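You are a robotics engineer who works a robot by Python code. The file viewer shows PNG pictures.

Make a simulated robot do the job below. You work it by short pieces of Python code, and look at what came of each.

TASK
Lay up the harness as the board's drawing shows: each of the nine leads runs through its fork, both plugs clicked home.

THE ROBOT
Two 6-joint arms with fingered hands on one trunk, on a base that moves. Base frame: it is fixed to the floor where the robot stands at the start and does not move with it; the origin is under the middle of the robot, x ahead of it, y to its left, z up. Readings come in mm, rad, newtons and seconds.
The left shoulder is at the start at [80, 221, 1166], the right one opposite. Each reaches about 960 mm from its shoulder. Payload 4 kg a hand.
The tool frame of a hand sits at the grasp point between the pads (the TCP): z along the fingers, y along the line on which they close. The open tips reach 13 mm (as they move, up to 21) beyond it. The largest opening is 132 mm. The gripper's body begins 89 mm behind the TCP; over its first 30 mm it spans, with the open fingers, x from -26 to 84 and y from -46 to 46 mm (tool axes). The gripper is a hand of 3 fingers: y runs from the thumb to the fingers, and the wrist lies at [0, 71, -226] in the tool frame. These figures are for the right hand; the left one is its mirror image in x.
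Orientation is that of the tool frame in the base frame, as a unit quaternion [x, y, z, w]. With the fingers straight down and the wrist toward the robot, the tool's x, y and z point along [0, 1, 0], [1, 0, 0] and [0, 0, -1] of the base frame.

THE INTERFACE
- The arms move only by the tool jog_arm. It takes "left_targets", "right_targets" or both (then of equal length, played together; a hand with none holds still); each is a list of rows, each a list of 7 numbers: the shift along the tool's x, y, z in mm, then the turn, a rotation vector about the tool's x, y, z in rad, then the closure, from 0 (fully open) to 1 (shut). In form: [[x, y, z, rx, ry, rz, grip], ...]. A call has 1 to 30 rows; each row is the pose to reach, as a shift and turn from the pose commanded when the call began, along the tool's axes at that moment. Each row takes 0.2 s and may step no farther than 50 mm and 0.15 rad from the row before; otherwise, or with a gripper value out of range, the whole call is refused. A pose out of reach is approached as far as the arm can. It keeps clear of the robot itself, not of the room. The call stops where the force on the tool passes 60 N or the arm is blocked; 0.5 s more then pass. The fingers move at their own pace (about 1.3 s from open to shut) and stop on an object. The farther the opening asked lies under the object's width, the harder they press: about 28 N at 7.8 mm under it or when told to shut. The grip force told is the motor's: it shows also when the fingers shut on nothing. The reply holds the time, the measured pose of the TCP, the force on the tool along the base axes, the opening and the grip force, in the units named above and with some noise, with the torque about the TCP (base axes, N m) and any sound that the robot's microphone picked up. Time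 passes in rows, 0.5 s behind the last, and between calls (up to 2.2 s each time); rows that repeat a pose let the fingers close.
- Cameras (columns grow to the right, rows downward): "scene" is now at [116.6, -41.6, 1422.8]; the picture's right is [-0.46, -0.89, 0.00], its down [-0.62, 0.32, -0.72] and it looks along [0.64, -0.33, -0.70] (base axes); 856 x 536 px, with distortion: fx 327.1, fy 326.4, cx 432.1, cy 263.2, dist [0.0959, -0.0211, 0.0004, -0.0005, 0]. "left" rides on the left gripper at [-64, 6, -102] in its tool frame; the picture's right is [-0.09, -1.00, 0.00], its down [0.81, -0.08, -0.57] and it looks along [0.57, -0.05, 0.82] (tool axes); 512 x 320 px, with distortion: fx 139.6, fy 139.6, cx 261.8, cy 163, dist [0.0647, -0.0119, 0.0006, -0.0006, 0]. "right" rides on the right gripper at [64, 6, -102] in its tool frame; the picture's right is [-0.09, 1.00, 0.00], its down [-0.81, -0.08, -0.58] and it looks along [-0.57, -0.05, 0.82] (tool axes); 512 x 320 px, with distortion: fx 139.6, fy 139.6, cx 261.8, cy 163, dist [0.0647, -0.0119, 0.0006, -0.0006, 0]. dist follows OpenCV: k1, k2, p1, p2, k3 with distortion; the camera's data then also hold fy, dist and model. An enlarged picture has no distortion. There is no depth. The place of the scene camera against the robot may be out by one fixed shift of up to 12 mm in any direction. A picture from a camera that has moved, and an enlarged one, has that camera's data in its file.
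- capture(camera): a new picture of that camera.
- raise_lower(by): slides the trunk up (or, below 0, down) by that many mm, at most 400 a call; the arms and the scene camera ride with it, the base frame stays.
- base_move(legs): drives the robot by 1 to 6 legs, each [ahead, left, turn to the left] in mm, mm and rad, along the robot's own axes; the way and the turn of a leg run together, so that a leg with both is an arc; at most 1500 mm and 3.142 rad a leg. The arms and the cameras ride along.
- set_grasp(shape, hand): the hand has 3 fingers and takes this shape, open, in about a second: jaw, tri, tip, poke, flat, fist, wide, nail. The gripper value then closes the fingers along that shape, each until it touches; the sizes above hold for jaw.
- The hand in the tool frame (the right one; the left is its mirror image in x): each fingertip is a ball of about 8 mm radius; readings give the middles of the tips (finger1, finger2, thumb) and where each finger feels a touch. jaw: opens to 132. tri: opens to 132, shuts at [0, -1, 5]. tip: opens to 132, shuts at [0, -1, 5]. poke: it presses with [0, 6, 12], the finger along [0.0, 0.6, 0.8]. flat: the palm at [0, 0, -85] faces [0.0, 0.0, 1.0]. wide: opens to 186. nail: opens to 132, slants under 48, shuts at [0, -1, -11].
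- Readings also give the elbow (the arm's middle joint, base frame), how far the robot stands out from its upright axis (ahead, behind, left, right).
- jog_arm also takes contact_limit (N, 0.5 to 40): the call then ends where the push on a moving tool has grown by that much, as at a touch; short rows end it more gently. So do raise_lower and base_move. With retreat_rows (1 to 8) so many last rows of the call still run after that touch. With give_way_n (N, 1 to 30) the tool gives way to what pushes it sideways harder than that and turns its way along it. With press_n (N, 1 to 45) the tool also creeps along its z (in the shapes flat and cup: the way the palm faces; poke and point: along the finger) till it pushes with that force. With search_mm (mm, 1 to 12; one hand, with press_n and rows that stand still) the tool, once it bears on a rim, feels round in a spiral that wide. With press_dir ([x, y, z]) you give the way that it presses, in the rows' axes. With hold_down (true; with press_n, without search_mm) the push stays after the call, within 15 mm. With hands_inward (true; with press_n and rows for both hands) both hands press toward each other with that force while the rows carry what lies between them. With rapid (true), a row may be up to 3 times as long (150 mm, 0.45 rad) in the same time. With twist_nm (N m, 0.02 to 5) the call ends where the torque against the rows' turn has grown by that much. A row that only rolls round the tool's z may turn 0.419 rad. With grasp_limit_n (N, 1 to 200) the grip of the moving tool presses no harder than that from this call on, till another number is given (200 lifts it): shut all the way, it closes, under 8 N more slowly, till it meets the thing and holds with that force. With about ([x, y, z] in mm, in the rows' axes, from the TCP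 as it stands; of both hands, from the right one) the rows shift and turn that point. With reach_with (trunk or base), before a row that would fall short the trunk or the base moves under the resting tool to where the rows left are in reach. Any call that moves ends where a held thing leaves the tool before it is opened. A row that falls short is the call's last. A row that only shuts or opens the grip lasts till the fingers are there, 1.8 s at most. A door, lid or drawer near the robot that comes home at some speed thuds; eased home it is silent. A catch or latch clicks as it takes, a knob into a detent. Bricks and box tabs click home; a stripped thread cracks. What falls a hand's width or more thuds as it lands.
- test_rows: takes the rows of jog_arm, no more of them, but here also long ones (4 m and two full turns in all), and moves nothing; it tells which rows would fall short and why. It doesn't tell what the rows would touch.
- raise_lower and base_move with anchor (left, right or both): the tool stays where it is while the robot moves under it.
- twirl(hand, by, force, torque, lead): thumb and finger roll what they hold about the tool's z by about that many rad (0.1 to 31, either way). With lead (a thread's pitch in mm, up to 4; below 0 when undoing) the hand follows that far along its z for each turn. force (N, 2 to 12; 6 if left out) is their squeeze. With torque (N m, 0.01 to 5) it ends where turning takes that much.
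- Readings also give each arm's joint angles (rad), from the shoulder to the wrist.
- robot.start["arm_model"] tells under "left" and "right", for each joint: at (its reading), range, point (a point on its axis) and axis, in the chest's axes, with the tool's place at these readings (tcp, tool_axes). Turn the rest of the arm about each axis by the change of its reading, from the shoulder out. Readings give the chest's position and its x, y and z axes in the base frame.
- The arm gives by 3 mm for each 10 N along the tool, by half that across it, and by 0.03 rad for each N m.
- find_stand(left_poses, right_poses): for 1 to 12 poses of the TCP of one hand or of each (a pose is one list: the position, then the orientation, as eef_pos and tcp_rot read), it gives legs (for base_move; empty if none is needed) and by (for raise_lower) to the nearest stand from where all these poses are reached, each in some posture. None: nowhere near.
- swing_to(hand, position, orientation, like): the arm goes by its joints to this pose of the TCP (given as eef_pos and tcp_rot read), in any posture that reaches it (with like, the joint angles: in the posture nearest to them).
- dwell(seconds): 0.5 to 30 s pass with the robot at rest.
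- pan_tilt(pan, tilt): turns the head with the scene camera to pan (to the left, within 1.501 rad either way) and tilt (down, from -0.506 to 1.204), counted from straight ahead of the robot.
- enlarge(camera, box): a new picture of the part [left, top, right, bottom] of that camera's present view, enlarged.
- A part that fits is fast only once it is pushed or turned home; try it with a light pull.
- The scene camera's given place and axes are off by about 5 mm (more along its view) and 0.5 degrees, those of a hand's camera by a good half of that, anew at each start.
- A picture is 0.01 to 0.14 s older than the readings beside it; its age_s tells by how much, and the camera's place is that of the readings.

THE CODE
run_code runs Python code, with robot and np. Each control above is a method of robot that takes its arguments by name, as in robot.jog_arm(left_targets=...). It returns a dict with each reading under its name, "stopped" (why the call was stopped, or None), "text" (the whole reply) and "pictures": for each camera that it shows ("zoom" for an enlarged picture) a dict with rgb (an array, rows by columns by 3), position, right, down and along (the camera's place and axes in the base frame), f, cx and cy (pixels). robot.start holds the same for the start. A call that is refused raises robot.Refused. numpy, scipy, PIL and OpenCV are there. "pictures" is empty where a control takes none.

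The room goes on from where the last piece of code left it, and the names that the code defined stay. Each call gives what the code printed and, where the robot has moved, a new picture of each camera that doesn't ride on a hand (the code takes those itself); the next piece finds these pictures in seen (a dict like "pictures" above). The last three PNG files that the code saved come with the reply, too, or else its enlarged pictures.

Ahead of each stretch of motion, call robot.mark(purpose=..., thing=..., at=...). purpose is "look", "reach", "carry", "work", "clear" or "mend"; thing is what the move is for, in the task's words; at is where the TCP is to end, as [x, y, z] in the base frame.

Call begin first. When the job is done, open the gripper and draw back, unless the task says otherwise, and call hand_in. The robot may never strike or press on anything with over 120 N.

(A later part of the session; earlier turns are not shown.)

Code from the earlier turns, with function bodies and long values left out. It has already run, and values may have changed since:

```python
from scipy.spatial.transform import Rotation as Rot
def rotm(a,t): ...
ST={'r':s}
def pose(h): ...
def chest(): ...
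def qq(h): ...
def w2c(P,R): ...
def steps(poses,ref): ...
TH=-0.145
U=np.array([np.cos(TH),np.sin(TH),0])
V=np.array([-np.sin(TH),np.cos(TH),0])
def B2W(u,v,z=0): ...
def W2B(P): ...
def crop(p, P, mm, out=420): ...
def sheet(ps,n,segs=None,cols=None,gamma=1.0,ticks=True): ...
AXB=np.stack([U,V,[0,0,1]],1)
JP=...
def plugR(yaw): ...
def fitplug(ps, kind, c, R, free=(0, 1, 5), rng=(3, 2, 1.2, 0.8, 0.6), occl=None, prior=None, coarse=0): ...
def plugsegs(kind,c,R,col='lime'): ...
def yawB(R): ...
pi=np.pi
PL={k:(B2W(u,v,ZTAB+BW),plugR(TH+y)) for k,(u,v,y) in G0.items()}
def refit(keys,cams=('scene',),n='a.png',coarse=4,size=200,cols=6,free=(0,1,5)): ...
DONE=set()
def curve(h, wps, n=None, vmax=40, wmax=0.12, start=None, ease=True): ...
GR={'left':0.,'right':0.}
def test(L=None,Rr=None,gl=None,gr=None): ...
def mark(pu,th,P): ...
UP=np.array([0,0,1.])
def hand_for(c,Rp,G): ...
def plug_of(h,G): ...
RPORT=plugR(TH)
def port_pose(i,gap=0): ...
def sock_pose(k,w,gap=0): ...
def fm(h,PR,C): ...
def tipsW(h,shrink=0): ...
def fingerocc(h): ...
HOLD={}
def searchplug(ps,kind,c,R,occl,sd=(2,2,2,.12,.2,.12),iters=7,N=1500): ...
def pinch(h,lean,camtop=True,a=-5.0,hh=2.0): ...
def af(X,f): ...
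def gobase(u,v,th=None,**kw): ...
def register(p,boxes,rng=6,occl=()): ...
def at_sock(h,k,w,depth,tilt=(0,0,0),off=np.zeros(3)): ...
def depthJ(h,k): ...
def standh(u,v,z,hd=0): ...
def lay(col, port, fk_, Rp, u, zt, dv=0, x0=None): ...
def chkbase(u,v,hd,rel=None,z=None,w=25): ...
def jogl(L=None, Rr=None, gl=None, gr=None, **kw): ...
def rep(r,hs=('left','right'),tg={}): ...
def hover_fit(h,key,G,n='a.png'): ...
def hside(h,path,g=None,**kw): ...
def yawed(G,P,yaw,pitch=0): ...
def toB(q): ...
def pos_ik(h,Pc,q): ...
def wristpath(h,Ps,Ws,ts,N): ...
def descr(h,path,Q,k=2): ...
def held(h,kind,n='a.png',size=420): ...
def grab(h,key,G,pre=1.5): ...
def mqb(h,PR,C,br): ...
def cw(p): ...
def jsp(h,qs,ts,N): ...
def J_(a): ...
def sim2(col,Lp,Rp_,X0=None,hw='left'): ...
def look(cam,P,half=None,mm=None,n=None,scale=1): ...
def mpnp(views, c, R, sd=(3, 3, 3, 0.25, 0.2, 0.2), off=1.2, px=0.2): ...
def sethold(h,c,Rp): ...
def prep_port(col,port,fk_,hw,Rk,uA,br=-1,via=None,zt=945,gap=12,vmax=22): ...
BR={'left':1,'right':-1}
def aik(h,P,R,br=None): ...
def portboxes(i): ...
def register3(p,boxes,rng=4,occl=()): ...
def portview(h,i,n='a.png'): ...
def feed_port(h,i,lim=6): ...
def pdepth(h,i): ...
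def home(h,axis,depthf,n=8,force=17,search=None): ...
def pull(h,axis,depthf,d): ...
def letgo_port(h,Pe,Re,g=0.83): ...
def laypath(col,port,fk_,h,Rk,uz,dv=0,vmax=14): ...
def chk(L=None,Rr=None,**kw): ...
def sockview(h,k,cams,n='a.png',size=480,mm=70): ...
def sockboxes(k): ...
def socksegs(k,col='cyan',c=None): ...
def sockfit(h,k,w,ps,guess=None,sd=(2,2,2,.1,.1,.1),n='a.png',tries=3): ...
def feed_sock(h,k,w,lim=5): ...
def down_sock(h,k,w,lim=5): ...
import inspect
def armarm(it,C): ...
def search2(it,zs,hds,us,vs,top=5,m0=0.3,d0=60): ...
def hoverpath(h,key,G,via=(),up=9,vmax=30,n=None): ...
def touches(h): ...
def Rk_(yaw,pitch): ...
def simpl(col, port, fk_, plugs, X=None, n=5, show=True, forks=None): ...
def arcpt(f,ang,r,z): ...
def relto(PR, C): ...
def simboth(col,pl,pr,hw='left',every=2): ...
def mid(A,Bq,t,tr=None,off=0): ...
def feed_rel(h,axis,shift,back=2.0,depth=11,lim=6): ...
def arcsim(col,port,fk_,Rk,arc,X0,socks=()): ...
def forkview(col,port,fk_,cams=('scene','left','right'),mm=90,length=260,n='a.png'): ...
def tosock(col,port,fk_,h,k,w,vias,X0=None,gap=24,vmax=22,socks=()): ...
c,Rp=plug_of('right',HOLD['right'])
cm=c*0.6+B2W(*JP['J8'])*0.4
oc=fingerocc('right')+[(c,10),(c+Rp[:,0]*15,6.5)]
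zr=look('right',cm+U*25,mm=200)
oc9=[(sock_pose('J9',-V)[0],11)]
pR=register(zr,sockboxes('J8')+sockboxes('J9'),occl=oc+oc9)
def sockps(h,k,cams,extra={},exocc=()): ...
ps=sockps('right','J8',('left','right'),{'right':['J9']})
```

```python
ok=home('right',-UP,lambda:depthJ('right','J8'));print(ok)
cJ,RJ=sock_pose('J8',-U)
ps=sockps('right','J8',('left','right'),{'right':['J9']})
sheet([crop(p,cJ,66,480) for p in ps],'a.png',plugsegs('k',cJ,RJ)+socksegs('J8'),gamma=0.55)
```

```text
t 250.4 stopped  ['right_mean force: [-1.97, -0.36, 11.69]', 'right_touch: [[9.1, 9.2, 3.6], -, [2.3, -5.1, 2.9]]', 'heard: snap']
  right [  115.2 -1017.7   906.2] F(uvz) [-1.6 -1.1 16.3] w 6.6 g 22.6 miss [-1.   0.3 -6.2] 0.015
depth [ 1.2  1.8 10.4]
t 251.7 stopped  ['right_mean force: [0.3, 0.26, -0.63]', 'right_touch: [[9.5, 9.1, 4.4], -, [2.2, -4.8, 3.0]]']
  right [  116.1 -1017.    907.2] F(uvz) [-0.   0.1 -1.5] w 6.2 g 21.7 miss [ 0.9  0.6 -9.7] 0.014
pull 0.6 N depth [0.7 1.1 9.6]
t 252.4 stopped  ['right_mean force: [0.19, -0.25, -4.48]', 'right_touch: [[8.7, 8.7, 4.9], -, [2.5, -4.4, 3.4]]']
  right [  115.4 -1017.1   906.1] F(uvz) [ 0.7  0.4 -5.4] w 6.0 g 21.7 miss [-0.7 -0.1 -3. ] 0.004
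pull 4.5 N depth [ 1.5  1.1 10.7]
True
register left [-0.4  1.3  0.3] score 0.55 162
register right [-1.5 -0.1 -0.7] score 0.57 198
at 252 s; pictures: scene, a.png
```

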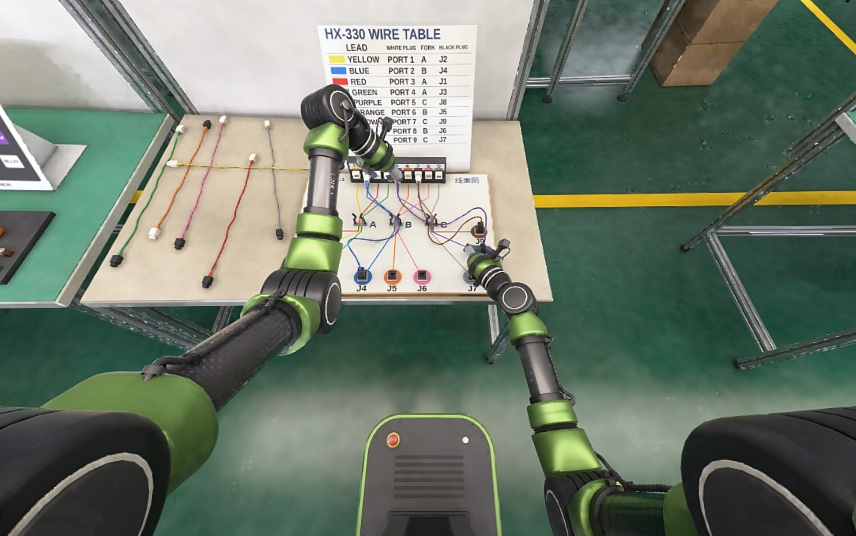

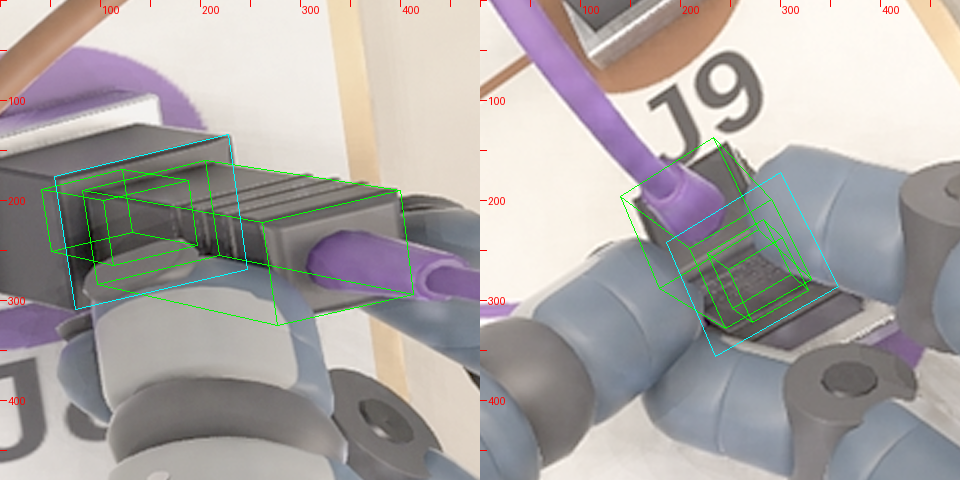

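```python
DONE.add('J8')
refit([('red','w'),('red','k'),('yellow','w'),('yellow','k')],n='a.png',size=240)
GW=pinch('right',1.0,True,a=-5.0);GK=pinch('left',.75,False,a=-4.0,hh=1.5)
it=[('right',hand_for(*PL['red','w'],GW)),('left',hand_for(*PL['red','k'],GK))]
for bl in(1,-1):
    BR['left']=bl
    o=search2(it,(1400,1450),(0,.2,.4,.6),(-280,-320,-360),(-250,-320,-390,-460,-530),top=5,d0=35)
    C=standh(*o[0][1:5]);print([fm(h,PR,C) for h,PR in it])
BR['left']=1
print(qq('right'),qq('left'))
```

```text
('red', 'w') [ 494.97 -297.58  860.3 ] 0.006 moved [ 0.  -0.5  0. ] err 0.14
('red', 'k') [  47.12 -296.85  860.3 ] -3.124 moved [-0.1 -0.1  0. ] err 0.16
('yellow', 'w') [462.06 -67.79 860.3 ] 1.577 moved [0.5 0.7 0. ] err 0.09
('yellow', 'k') [ 459.81 -529.95  860.3 ] -1.336 moved [ 4.  -4.3  0. ] err 0.04
(0.99, -320, -390, 1450, 0.6, [0.52, 0.33], 35)
(0.98, -360, -390, 1450, 0.4, [0.31, 0.33], 34)
(0.93, -280, -320, 1450, 0.2, [0.5, 0.29], 32)
(0.92, -360, -390, 1400, 0.6, [0.63, 0.28], 32)
(np.float64(0.91), -280, -320, 1450, 0, [0.39, 0.27], 33)
['0.52 [0.2, 0.3, 1.1, 0.4, -0.7, 1.0]', '0.33 [-0.8, 0.6, 0.8, -2.5, 1.7, -0.8]']
(0.99, -320, -390, 1450, 0.6, [0.52, 0.33], 35)
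(0.98, -360, -390, 1450, 0.4, [0.31, 0.33], 34)
(0.93, -280, -320, 1450, 0.2, [0.5, 0.29], 32)
(0.92, -360, -390, 1400, 0.6, [0.63, 0.28], 32)
(np.float64(0.91), -280, -320, 1450, 0, [0.39, 0.27], 33)
['0.52 [0.2, 0.3, 1.1, 0.4, -0.7, 1.0]', '0.33 [-0.8, 0.6, 0.8, 0.6, -1.7, 2.3]']
[-0.11 -0.2   0.    1.72  1.13 -0.49  1.1 ] [-0.07  0.6   0.    1.4  -2.52  1.81 -1.89]
at 252 s; pictures: a.png
```

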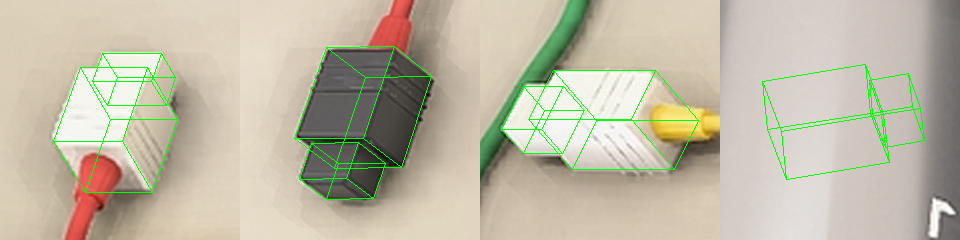

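```python
PL['yellow','k']=(B2W(456,-526,860.3),plugR(TH-pi/2))
for yaw in(-0.3,0,0.3):
  Rk=Rk_(yaw,0.9)
  pts=[(W2B(lay('red',3,'A',Rk,u,zt)[0]),Rk) for u,zt in((85,945),(50,900),(35,878))]
  print(yaw,[p_[0].round().tolist() for p_ in pts])
  for w,nm in((-U,'-U'),(V,'V')):
    items=[('right',hand_for(*port_pose(3,20),GW))]+[('left',hand_for(B2W(*c),R_,GK)) for c,R_ in pts]+[('left',hand_for(*sock_pose('J1',w,15),GK)),('right',hand_for(*port_pose(3,0),GW))]
    print(nm);o=search2(items,(1450,),(0,),(-340,-390,-440,-490),(-560,-620,-680,-740),top=2,d0=35)
    if o: C=standh(*o[0][1:5]);print([fm(h,PR,C) for h,PR in items])
```

```text
-0.3 [[85.0, -571.0, 1096.0], [50.0, -547.0, 1022.0], [35.0, -537.0, 971.0]]
-U
(np.float64(0.45), -440, -560, 1450, 0, [0.74, 0.2, 0.22, 0.22, 0.13, 0.62], 105)
(np.float64(0.44), -440, -620, 1450, 0, [0.68, 0.13, 0.27, 0.3, 0.37, 0.58], 112)
['0.74 [-0.0, 0.4, 1.0, 0.7, -0.9, 0.7]', '0.20 [-0.4, 0.3, 2.0, -2.6, 1.8, -0.8]', '0.22 [-0.4, 0.1, 2.1, -2.6, 1.7, -0.9]', '0.22 [-0.4, 0.0, 2.0, -2.6, 1.5, -1.0]', '0.13 [-0.4, 0.0, 1.6, -2.7, 0.4, -1.3]', '0.62 [-0.0, 0.5, 0.9, 0.7, -0.9, 0.6]']
V
0 [[85.0, -627.0, 1107.0], [50.0, -617.0, 1046.0], [35.0, -612.0, 1004.0]]
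-U
(np.float64(0.48), -440, -740, 1450, 0, [0.49, 0.14, 0.19, 0.19, 0.35, 0.31], 75)
(np.float64(0.36), -390, -740, 1450, 0, [0.58, 0.11, 0.17, 0.17, 0.21, 0.55], 78)
['0.49 [-0.4, 0.6, 0.8, 0.5, -0.6, 1.0]', '0.14 [-0.2, 0.3, 2.2, -2.7, 1.9, -0.7]', '0.19 [-0.2, 0.1, 2.2, -2.7, 1.7, -0.8]', '0.19 [-0.2, -0.0, 2.2, -2.7, 1.6, -0.9]', '0.35 [0.1, -0.0, 1.7, -2.2, 0.8, -1.9]', '0.31 [-0.4, 0.7, 0.6, 0.6, -0.6, 0.9]']
V
0.3 [[85.0, -680.0, 1109.0], [50.0, -676.0, 1046.0], [35.0, -676.0, 1004.0]]
-U
V
at 252 s; pictures: none, as the robot has not moved
```

```python
def letgo_sock(h,Pe,Re,g=0.83,back=26):
    P,R=pose(h);path=[(P-UP*1.0,R)]*2+curve(h,[(P-R[:,2]*back+UP*4,R),(Pe,Re)],vmax=28)
    GR[h]=g;HOLD.pop(h,None)
    if chk(*((path,None) if h=='left' else (None,path))): return hside(h,path,[0.87,g]+[g]*(len(path)-2))
ST_P=(-290,-325,1450,0.1);C=standh(*ST_P);print([fm(h,PR,C) for h,PR in it],armarm(it,C))
Pe=B2W(60,-1000,1015);Re=mid(pose('right'),relto(it[0][1],C),.6)[1]
mark('clear','purple lead black plug',Pe)
r=letgo_sock('right',Pe,Re)
sheet([crop(look('scene',B2W(170,-960,890),mm=380),B2W(170,-960,890),230,600),crop(look('left',B2W(170,-960,890),mm=420),B2W(170,-960,890),230,600)],'a.png',ticks=False)
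chkbase(ST_P[0],ST_P[1],ST_P[3])
```

```text
['0.43 [-0.3, 0.5, 0.8, 0.5, -0.6, 0.9]', '0.27 [-0.5, 0.2, 1.4, -2.5, 1.7, -0.5]'] 32.66742691796503
right 8 rows; joint margin 0.27@0 jump 0.17 clear tips 18@0 fingers 34 body 56 cam 116 arm 986 q_end [-0.23 -0.29  0.    2.18  0.47 -0.95  1.39]
arm-arm 224@7
t 255.8 stopped  []
  right [   58.9 -1001.7  1015.1] F(uvz) [-0.4 -0.3  0.4] w 22.3 g 0.1 miss [-1.1 -1.7  0.1] 0.005
base way {'left': (139, 0, 0.2, [414.0, -135.0, 1050.0]), 'right': (110, 18, 0.37, [245.0, -394.0, 1013.0])}
at 256 s; pictures: scene, a.png
```

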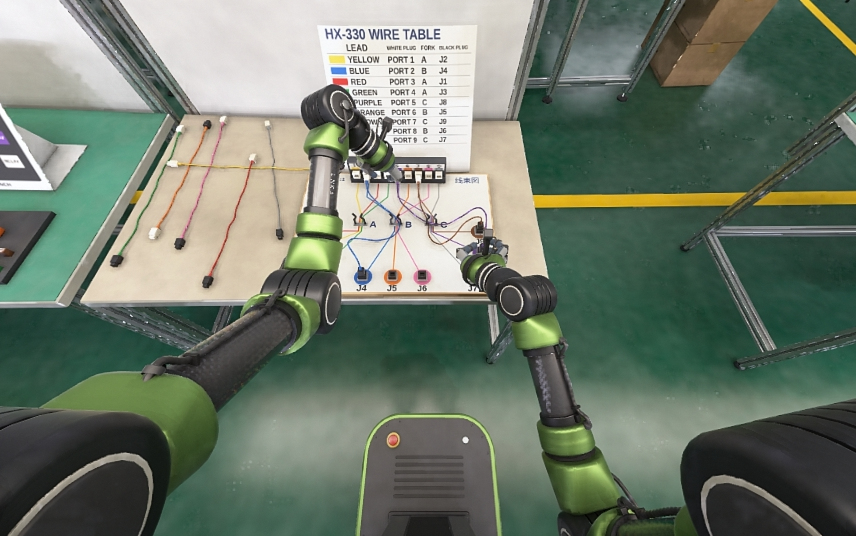

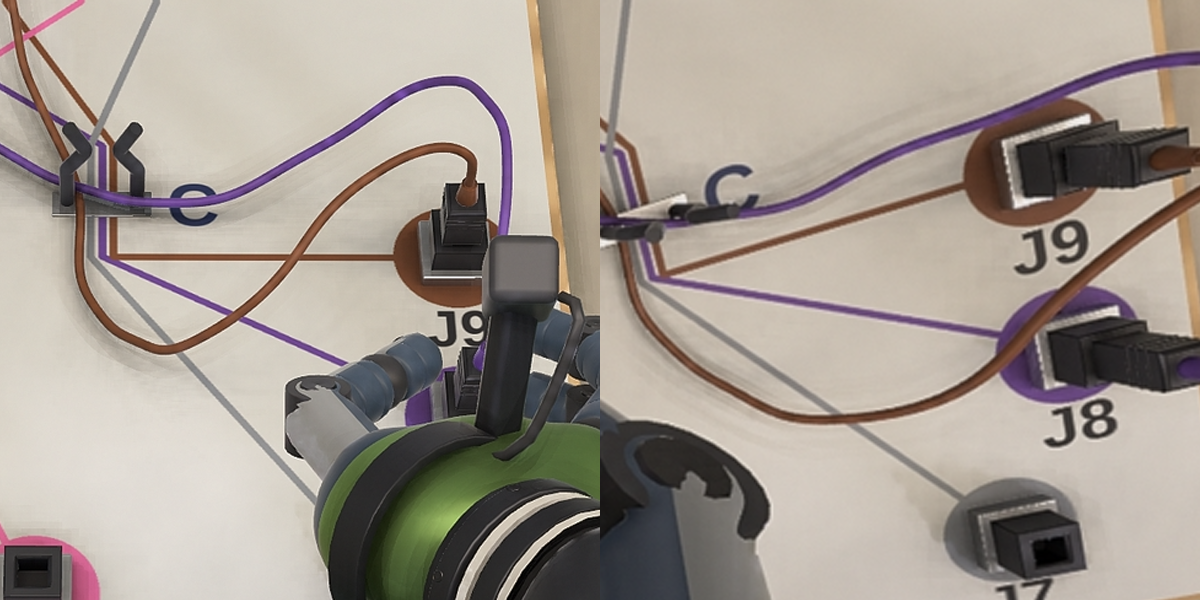

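```python
mark('reach','red lead',it[0][1][0])
r=gobase(ST_P[0],ST_P[1],TH+ST_P[3])
old={k:PL[k] for k in(('red','w'),('red','k'),('yellow','k'))}
refit(list(old),n='a.png',size=300,coarse=6)
def hover2(kl,Gl,kr,Gr,vl=(),vr=(),up=12):
    a=hoverpath('left',kl,Gl,vl,up);b=hoverpath('right',kr,Gr,vr,up);n=max(len(a),len(b))
    pl=hoverpath('left',kl,Gl,vl,up,n=n);pr=hoverpath('right',kr,Gr,vr,up,n=n)
    print(steps(pl,pose('left')),steps(pr,pose('right')));ok=chk(pl,pr);ok&=test(pl,pr,0.835,0.835);return pl,pr,ok
pl,pr,ok=hover2(('red','k'),GK,('red','w'),GW);print(ok)
```

```text
t 259.3 stopped  []
  left [ 405.3 -124.2 1052.2] F(uvz) [-0.   0.2  0.9] w 22.3 g 0.1
  right [ 239.4 -386.3 1016. ] F(uvz) [-0.2 -0.2 -1. ] w 22.3 g 0.0
base [-292.96 -320.51] 0.10899999999999999
('red', 'w') [ 494.1  -297.22  860.3 ] -0.006 moved [-0.9  0.4  0. ] err 0.13
('red', 'k') [  46.65 -296.87  860.3 ] 3.136 moved [-0.5 -0.   0. ] err 0.12
('yellow', 'k') [ 456.14 -525.32  860.3 ] -1.583 moved [0.1 0.7 0. ] err 0.13
(np.float64(36.4539305836188), 0.09497526233077554) (np.float64(25.322725864481114), 0.02497906079975367)
left 20 rows; joint margin -0.00@7 jump 0.12 clear tips -8@19 fingers 13 body 48 cam 32 arm 161 q_end [-0.47  0.2   0.    1.4  -2.47  1.76 -0.51]
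right 20 rows; joint margin 0.38@0 jump 0.09 clear tips -8@19 fingers 5 body 29 cam 89 arm 140 q_end [-0.26  0.51  0.    0.83  0.51 -0.6   0.93]
arm-arm 15@12
test: every row is in reach
False
at 259 s; pictures: scene, a.png
```

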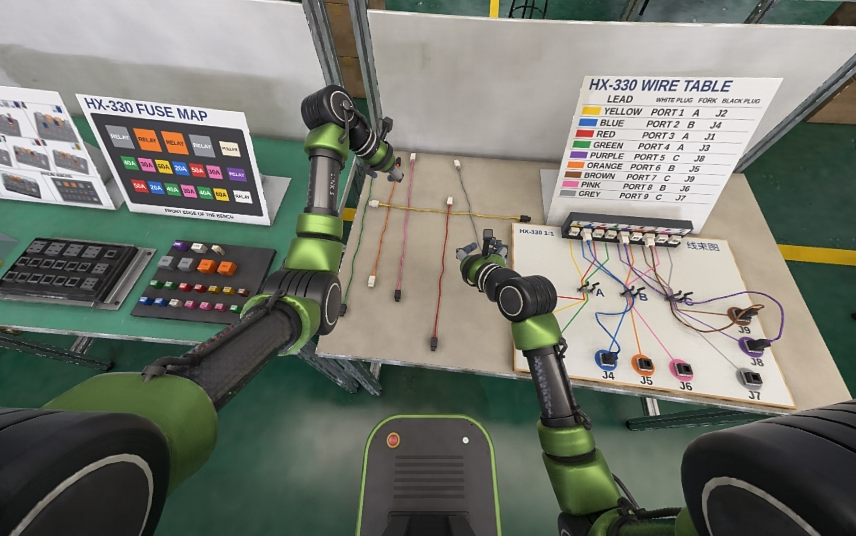

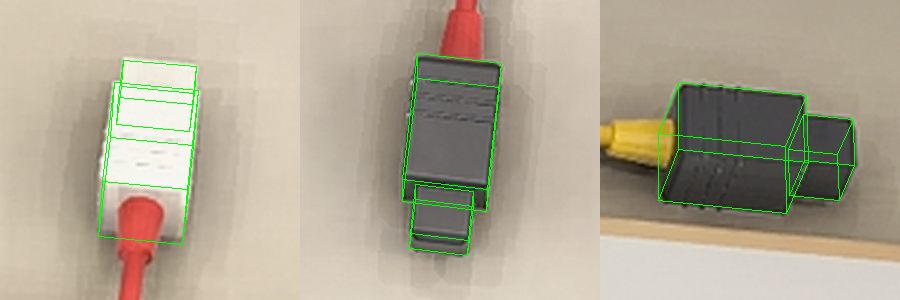

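```python
Bl=hand_for(*PL['red','k'],GK);Bl=(Bl[0]+UP*60,Bl[1])
pl,pr,ok=hover2(('red','k'),GK,('red','w'),GW,vl=[mid(pose('left'),Bl,.55,.3,V*25)]);print(ok)
def hover_fit2(h,key,n,z0=(0,2.5,5)):
    c,Rp=PL[key];p=look(h,c,mm=80);oc=fingerocc(h);best=None
    res=[]
    for dz in z0:
        c1,R1,e=fitplug([p],key[1],c+UP*dz,Rp,free=(0,1,2,5) if key[1]=='w' else (1,2),rng=(2,1.2,0.8,0.5),occl=oc);res.append((e,c1,R1));print(' ',(AXB.T@(c1-c)).round(1),round(yawB(R1),3),'err %.3f'%e)
    sheet([crop(p,c+Rp[:,0]*3,60,400)]*1,n,plugsegs(key[1],*res[len(res)//2][1:]),gamma=0.7);return res,p
if ok:
    r=jogl(pl,pr,0.835,0.835)
    rw,pw=hover_fit2('right',('red','w'),'a.png');rk,pk=hover_fit2('left',('red','k'),'b.png')
```

```text
(np.float64(36.03003350304888), 0.1323864088694722) (np.float64(26.67762576669726), 0.026325484706842022)
left 19 rows; joint margin 0.07@10 jump 0.15 clear tips -8@18 fingers 13 body 48 cam 32 arm 161 q_end [-0.47  0.2   0.    1.4  -2.47  1.76 -0.51]
right 19 rows; joint margin 0.38@0 jump 0.10 clear tips -8@18 fingers 5 body 29 cam 89 arm 140 q_end [-0.26  0.51  0.    0.83  0.51 -0.6   0.93]
arm-arm 21@13
test: every row is in reach
True
t 263.7 stopped  []
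  left [  47.8 -300.8  880.4] F(uvz) [-0.  -0.4  0. ] w 21.5 g 0.1 miss [-1.5 -0.2  0.3] 0.005
  right [ 490.7 -291.6  880.9] F(uvz) [ 0.2 -0.1  0.5] w 21.7 g 0.1 miss [1.8 1.9 0.1] 0.001
  [-2.6  0.8  3.4] -0.016 err 0.080
  [-0.5  0.1  0.4] -0.032 err 0.112
  [2.5 0.3 1.6] -0.018 err 0.077
  [0.  0.2 1. ] 3.136 err 0.113
  [0.  0.3 1.5] 3.136 err 0.150
  [0.  0.3 5.7] 3.136 err 0.096
at 264 s; pictures: scene, a.png, b.png
```

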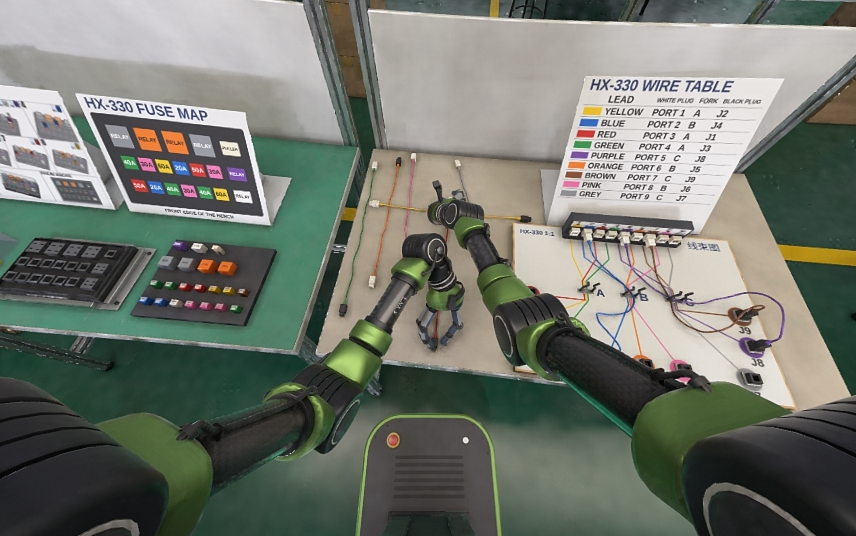

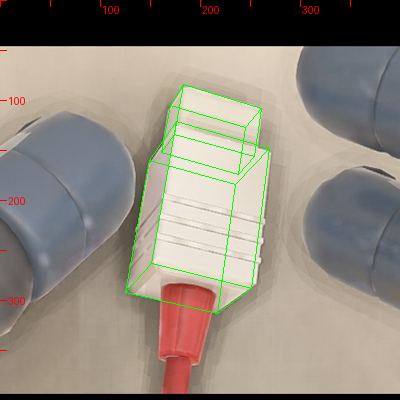

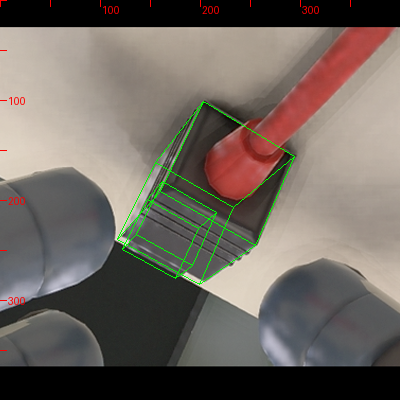

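```python
PL['red','w']=rw[1][1:];PL['red','k']=rk[1][1:]
def centre_hold(h):
    import re
    P,R=pose(h);c,Rp=plug_of(h,HOLD[h]);line=[l for l in ST['r']['text'].split('\n') if l.startswith(h+'_touch')]
    t=[Rp.T@(P+R@np.array(m,float)-c) for m in re.findall(r'\[(-?[\d.]+), (-?[\d.]+), (-?[\d.]+)\]',line[0])]
    print(h,'contacts',[a.round(1).tolist() for a in t]);t=sorted(t,key=lambda a:a[0])[:2]
    if len(t)==2: sethold(h,c+Rp[:,1]*(t[0][1]+t[1][1])/2*0.7,Rp)
mark('reach','red lead white plug',hand_for(*PL['red','w'],GW)[0])
r=grab('right',('red','w'),GW,pre=2.5);centre_hold('right')
mark('reach','red lead black plug',hand_for(*PL['red','k'],GK)[0])
r=grab('left',('red','k'),GK,pre=1.3);centre_hold('left')
held('right','w','a.png');held('left','k','b.png');
```

```text
t 266.3 stopped stopped in row 11 (right hand): the force on the tool changed by as much as ['right_touch: [-, -, [-4.7, -20.3, 15.0]]']
  right [ 488.5 -293.5  873. ] F(uvz) [0.2 0.8 0.7] w 17.5 g 0.1 miss [ 0.  -0.3  7.6] 0.001
touch at 3.9 over the planned grasp
t 267.6 stopped  ['right_touch: [-, [-8.8, 9.2, 3.8], [-2.9, -4.4, 2.4]]']
  right [ 488.6 -294.2  869.7] F(uvz) [-0.6 -1.1  0.7] w 10.4 g 9.4 miss [ 0.1 -0.7  0.2] 0.0
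[[3.7, 3.0, 18.4], [-4.9, -14.0, 2.9], [-5.0, 11.6, 4.2]]
right contacts [[-5.0, -9.6, 4.1], [-5.2, 5.3, 3.9]]
tips [[3.7, 4.5, 18.4], [-4.9, -12.6, 2.9], [-5.0, 13.1, 4.2]]
t 270.1 stopped stopped in row 10 (left hand): the force on the tool changed by as much as  ['left_touch: [-, -, [-4.5, -19.9, 14.7]]']
  left [  47.6 -299.2  874.1] F(uvz) [-0.2  0.1  1.3] w 18.4 g 0.1 miss [-1.6  1.1  7.5] 0.006
touch at 4.5 over the planned grasp
t 271.5 stopped  ['left_touch: [[-9.4, 9.7, 3.8], [7.0, 4.4, 10.5], [-2.5, -4.1, 2.3]]']
  left [  49.6 -299.9  871.4] F(uvz) [-0.2 -0.4  1. ] w 10.6 g 15.0 miss [ 1.9 -0.7 -0.4] 0.002
[[-4.0, -14.9, 2.6], [7.5, 4.7, 17.4], [-4.5, 12.4, 5.0]]
left contacts [[-4.4, -9.6, 4.5], [10.2, 1.4, 7.6], [-4.1, 5.9, 5.1]]
tips [[-4.0, -13.6, 2.6], [7.5, 6.0, 17.4], [-4.5, 13.8, 5.0]]
at 271 s; pictures: scene, a.png, b.png
```

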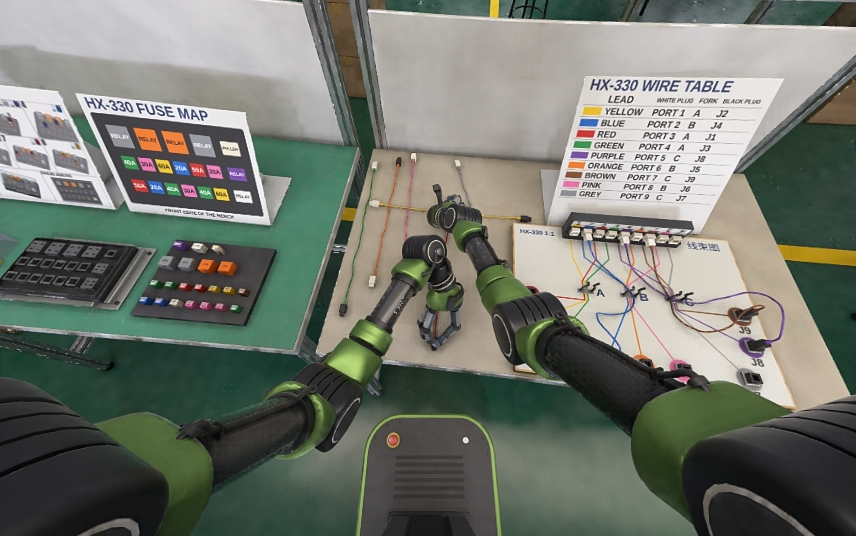

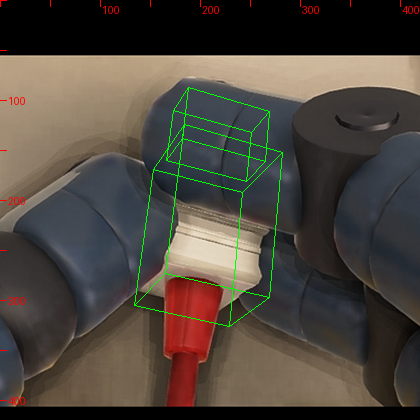

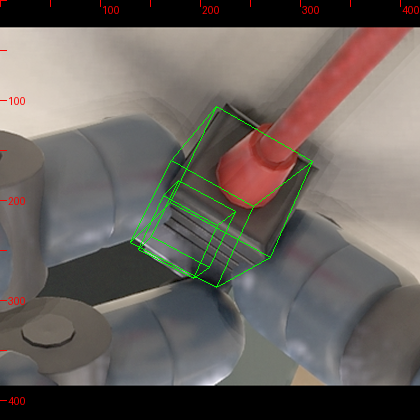

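```python
SP=(-440,-605,1450,0);CP=standh(*SP);Rk=Rk_(-0.3,1.0)
a=lay('red',3,'A',Rk,75,940);print(W2B(a[0]),a[1:3])
TR=relto(hand_for(B2W(310,-712,1040),RPORT,HOLD['right']),CP);TL=relto(hand_for(B2W(45,-565,1095),Rk,HOLD['left']),CP)
A_l,A_r=pose('left'),pose('right')
pl=curve('left',[mid(A_l,TL,0,.1,UP*60+U*10+V*4),mid(A_l,TL,.45,.65,UP*30),TL],vmax=28)
pr=curve('right',[mid(A_r,TR,0,0,UP*60-U*6),mid(A_r,TR,.45,.45,UP*35),TR],n=len(pl))
print(W2B(TL[0]),W2B(TR[0]));ok=chk(pl,pr);X=simboth('red',pl,pr,hw='right');ok&=test(pl,pr)
chkbase(SP[0],SP[1],0,rel={'left':w2c(*TL),'right':w2c(*TR)});print(ok)
```

```text
[  75.   -564.44 1079.02] ((0.1, 940.4, 33.0), -78)
[ 175.15 -231.49 1106.3 ] [ 456.54 -341.11 1052.07]
left 12 rows; joint margin 0.17@3 jump 0.13 clear tips 1@0 fingers 23 body 59 cam 43 arm 170 q_end [-0.33  0.15  0.    2.27 -2.6   1.8  -0.9 ]
right 12 rows; joint margin 0.44@0 jump 0.08 clear tips -7@0 fingers 6 body 29 cam 89 arm 140 q_end [-0.15  0.34  0.    1.6   0.47 -1.24  1.03]
arm-arm 17@3
left plug clearance min 3@0 end 212
right plug clearance min -4@0 end 167
lead (row,tension,low z) [(0, -195, 854), (2, 78, 856), (4, -66, 872), (6, -162, 895), (8, -216, 926), (10, -224, 965)]
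test: every row is in reach
base way {'left': (202, 21, 0.2, [37.0, -568.0, 1104.0]), 'right': (143, 23, 0.73, [305.0, -708.0, 1051.0])}
True
at 271 s; pictures: scene
```

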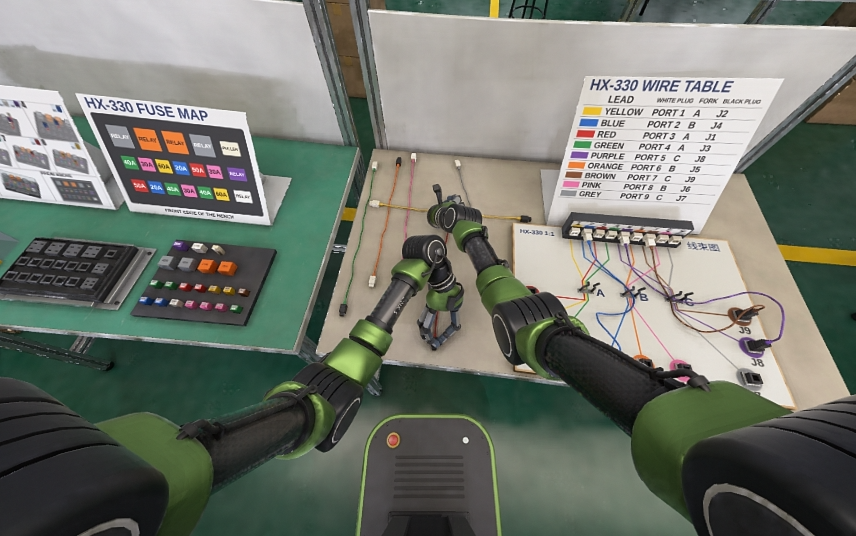

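```python
mark('carry','red lead',hand_for(*port_pose(3,21),HOLD['right'])[0])
r=jogl(pl,pr)
if not r['stopped'] and min(r['left_grip_width'],r['right_grip_width'])>5 and chkbase(SP[0],SP[1],0):
    r=gobase(SP[0],SP[1],TH)
    for u in(55,45,35): a=lay('red',3,'A',Rk,u,940);print(W2B(a[0]),a[1:3],fm('left',hand_for(a[0],Rk,HOLD['left']),chest()))
    held('right','w','a.png');held('left','k','b.png')
```

```text
t 274.4 stopped  ['left_touch: [[-9.7, 8.9, 5.0], [7.4, 2.4, 9.3], [-2.9, -5.1, 2.9]]', 'right_touch: [-, [-8.6, 8.5, 5.0], [-3.5, -4.8, 3.6]]']
  left [ 174.4 -233.  1107.7] F(uvz) [0.7 0.6 0.1] w 9.4 g 15.3 miss [-0.8 -1.5  1.4] 0.008
  right [ 456.7 -340.  1052.5] F(uvz) [0.  0.5 0.3] w 5.2 g 10.1 miss [0.2 1.1 0.5] 0.006
base way {'left': (204, 21, 0.2, [36.0, -569.0, 1106.0]), 'right': (143, 23, 0.73, [305.0, -707.0, 1051.0])}
t 277.1 stopped  ['left_touch: [[-9.5, 8.3, 4.3], [6.5, 2.1, 11.6], [-2.4, -4.6, 4.3]]', 'right_touch: [-, [-9.0, 8.7, 4.6], [-3.7, -4.9, 3.8]]']
  left [  36.  -568.1 1107.5] F(uvz) [-0.4 -0.8 -0.1] w 8.4 g 15.5
  right [ 306.9 -704.6 1052.9] F(uvz) [ 0.6 -0.  -1. ] w 5.2 g 10.1
base [-435.02 -604.52] 0.00899999999999998
[  55.   -566.61 1070.18] ((0.1, 940.0, 31.0), -23) 0.27 [-0.3, 0.1, 2.2, -2.6, 1.7, -1.0]
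[  45.   -567.82 1065.02] ((-0.0, 940.0, 29.0), 14) 0.26 [-0.3, 0.1, 2.2, -2.6, 1.7, -1.0]
[  35.   -568.79 1058.94] ((-0.0, 940.0, 28.0), 59) 0.25 [-0.3, 0.1, 2.2, -2.6, 1.7, -1.0]
at 277 s; pictures: scene, a.png, b.png
```

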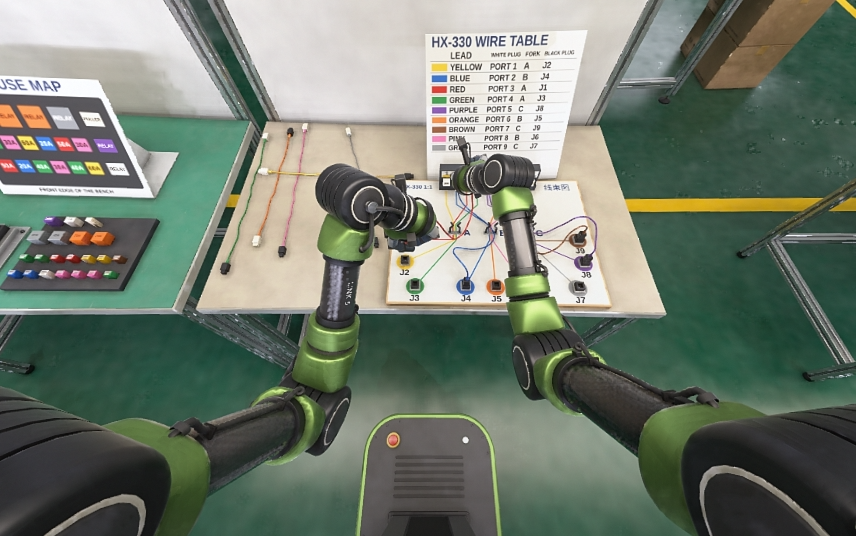

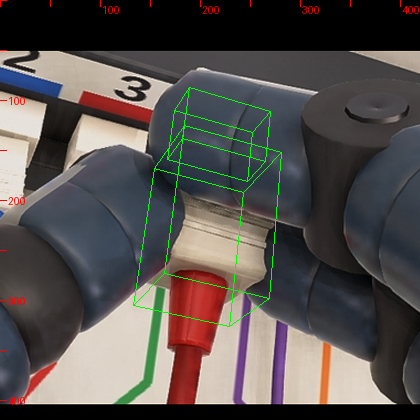

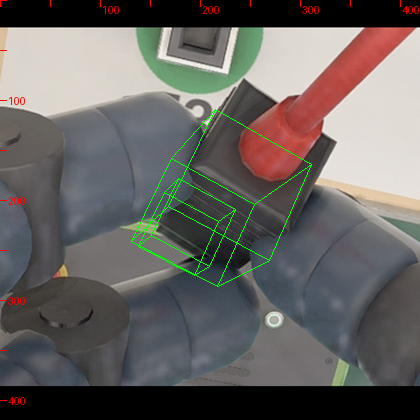

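```python
c,Rp=plug_of('left',HOLD['left']);oc=fingerocc('left')
ps=[look(cm,c,mm=90) for cm in('left','scene','right')]
c1,R1,sc_=max([searchplug(ps[:1],'k',c+Rp@np.array([-1,0,-2.]),Rp,oc,(2,1.5,2.5,.1,.25,.1)) for i in range(4)],key=lambda a:a[2])
print(Rp.T@(c1-c),Rot.from_matrix(Rp.T@R1).as_rotvec().round(2),sc_)
sheet([crop(p,c,70,440) for p in ps],'a.png',plugsegs('k',c1,R1),gamma=0.6)
print([(R1.T@(t-c1)).round(1).tolist() for t,_ in tipsW('left')])
print(ST['r']['left_fingertips'],ST['r']['right_fingertips'])
cw_,Rw_=plug_of('right',HOLD['right'])
sheet([crop(look(cm,cw_,mm=90),cw_,70,440) for cm in('right','scene','left')],'b.png',plugsegs('w',cw_,Rw_),gamma=1.0)
```

```text
[-1.88  0.88 -3.92] [ 0.1  -0.08  0.04] 0.43139266739212384
[[-2.3, -12.1, 8.1], [11.6, 8.0, 18.4], [-0.7, 14.2, 6.2]]
[[-12.0, 12.5, 5.5], [12.4, 2.6, 2.5], [-0.1, -11.0, 3.1]] [[11.4, 2.7, 1.8], [-11.5, 12.8, 4.9], [-0.3, -11.3, 3.4]]
at 277 s; pictures: a.png, b.png
```

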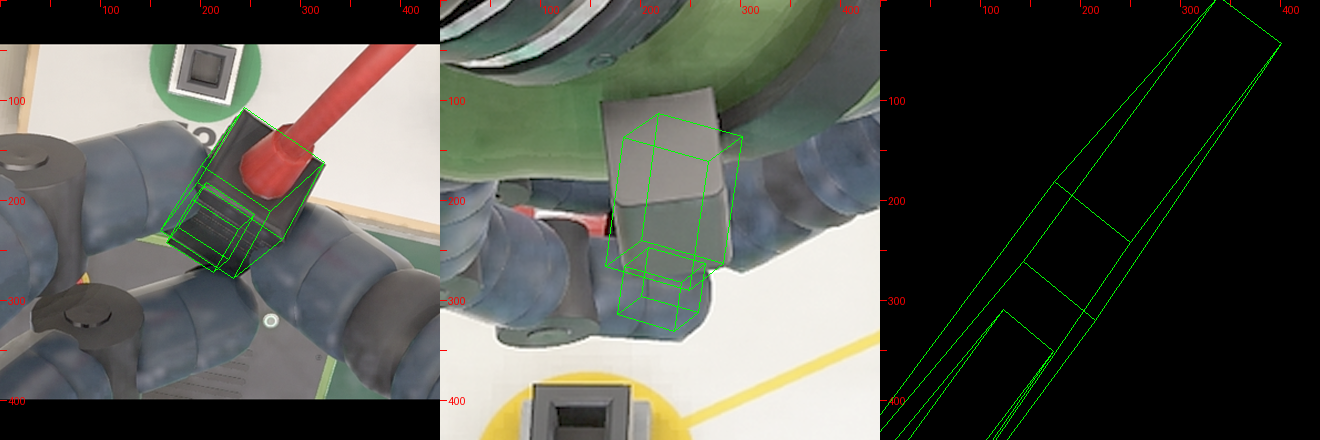

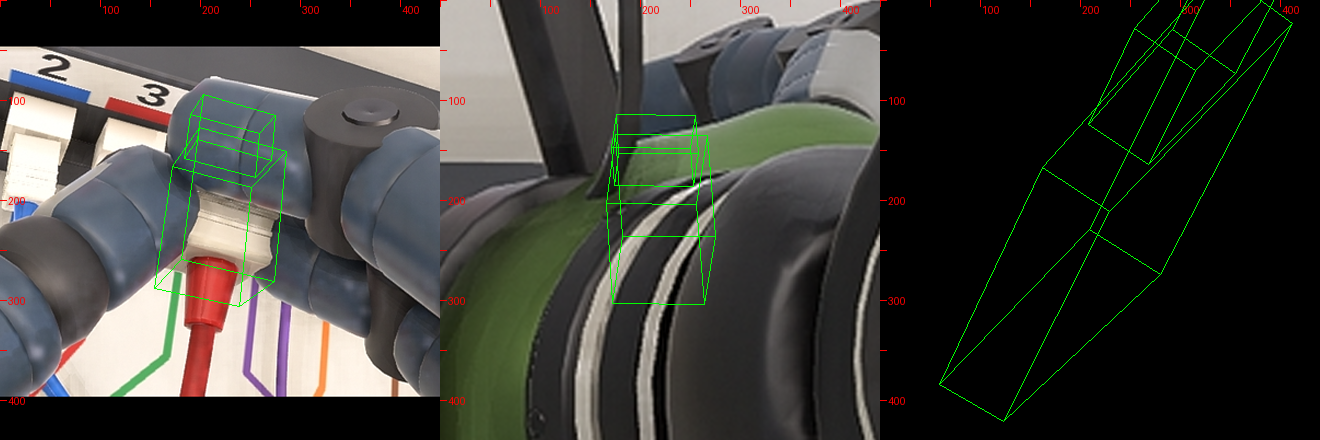

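```python
c2,R2,e=fitplug(ps[:1],'k',c1,R1,free=range(6),rng=(0.7,0.5),occl=oc);print(Rp.T@(c2-c),Rot.from_matrix(Rp.T@R2).as_rotvec().round(2),e)
sethold('left',c2,R2);touches('left')
pl,pr=prep_port('red',3,'A','right',Rk,42,gap=14,zt=938)
ok=chk(pl,pr);X=simboth('red',pl,pr,hw='right',every=1);print(af(X,'A'));print(test(pl,pr),ok)
sheet([crop(ps[0],c,50,700)],'a.png',plugsegs('k',c2,R2),gamma=0.5)
```

```text
[-4.94  0.33 -2.84] [ 0.11 -0.07  0.05] 0.0984300088276839
tips [[0.4, -11.7, 6.9], [14.6, 8.2, 17.1], [2.4, 14.6, 4.7]]
left contacts on plug [[0.6, -6.7, 7.2], [15.7, 4.3, 7.0], [2.9, 7.7, 5.3]]
black at [  42. -567. 1061.] ((0.0, 938.1, 29.0), 18) (np.float64(8.330459152434209), 0.023060774904798714)
left 7 rows; joint margin 0.06@6 jump 0.03 clear tips 183@6 fingers 216 body 269 cam 281 arm 1016 q_end [-0.45 -0.02  0.    2.32 -2.81  1.62 -0.94]
right 7 rows; joint margin 0.69@6 jump 0.10 clear tips 24@6 fingers 36 body 32 cam 120 arm 162 q_end [-0.13  0.44  0.    1.03  0.62 -0.84  0.74]
arm-arm 105@0
left plug clearance min 174@6 end 174
right plug clearance min 27@6 end 27
lead (row,tension,low z) [(0, -212, 971), (1, -208, 959), (2, -205, 945), (3, -193, 934), (4, -153, 924), (5, -97, 913), (6, -30, 903)]
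(-13.5, 919.4, 25.0)
test: every row is in reach
True True
at 277 s; pictures: scene, a.png
```

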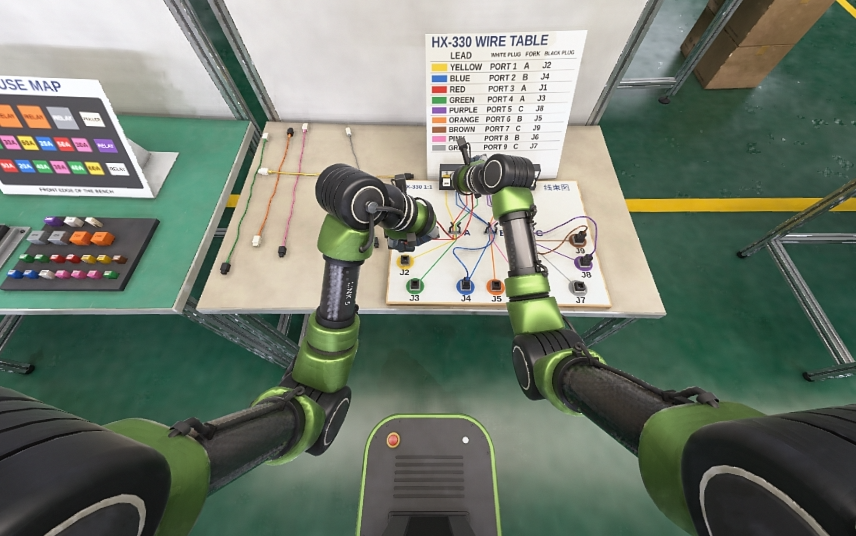

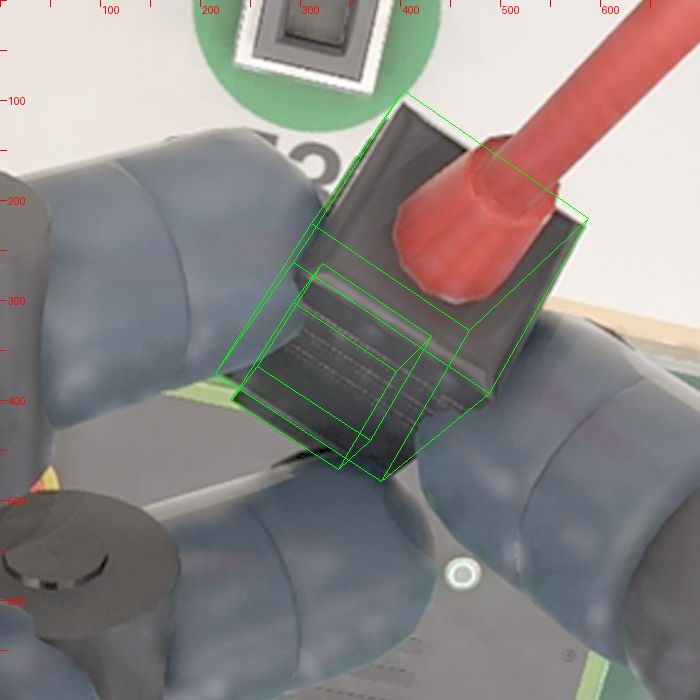

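```python
sethold('left',c1+R1[:,0]*1.0,R1);Rk=R1@rotm([0,0,1],0)
c,Rp=plug_of('right',HOLD['right']);sethold('right',c+Rp@np.array([1,0,0.]),Rp)
pl,pr=prep_port('red',3,'A','right',Rk,42,gap=14,zt=938)
if chk(pl,pr):
    r=jogl(pl,pr)
    p=portview('right',3)
    c,Rp=plug_of('right',HOLD['right'])
    sheet([crop(look(cm,c,mm=100),c+U*5,80,600) for cm in('left','scene')],'b.png',plugsegs('w',c,Rp),gamma=1.2)
```

```text
tips [[-3.3, -12.1, 8.1], [10.6, 8.0, 18.4], [-1.7, 14.2, 6.2]]
tips [[1.8, 6.4, 17.6], [-5.9, -12.6, 2.9], [-5.1, 14.0, 2.5]]
black at [  42. -572. 1068.] ((0.1, 938.1, 30.0), 12) (np.float64(6.3202864306699515), 5.877371355164109e-18)
left 7 rows; joint margin 0.21@0 jump 0.02 clear tips 196@6 fingers 230 body 286 cam 284 arm 1020 q_end [-0.37  0.05  0.    2.29 -2.63  1.72 -0.91]
right 7 rows; joint margin 0.69@6 jump 0.10 clear tips 24@6 fingers 36 body 32 cam 120 arm 162 q_end [-0.13  0.44  0.    1.04  0.62 -0.84  0.74]
arm-arm 105@0
left plug clearance min 182@6 end 182
right plug clearance min 27@6 end 27
t 279.3 stopped  ['left_touch: [[-9.1, 6.9, 4.0], [6.5, 0.8, 10.7], [-2.7, -6.0, 4.0]]', 'right_touch: [[6.1, -0.5, 8.2], [-8.8, 8.9, 4.6], [-2.1, -4.2, 4.0]]']
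  left [  17.8 -572.5 1078.1] F(uvz) [ 0.3  0.2 -1.3] w 7.1 g 14.9 miss [2.8 0.5 0.7] 0.0
  right [ 346.9 -710.   911.1] F(uvz) [ 0.8 -0.6  0.4] w 3.9 g 9.9 miss [ 0.5  0.3 -1.1] 0.005
register right [-0.8 -0.4 -0.2] score 0.54 460
 with depth [-0.2 -0.2 -0.9]
expected [[404.0, 297.0], [420.0, 683.0], [404.0, 811.0]]
at 280 s; pictures: scene, a.png, b.png
```

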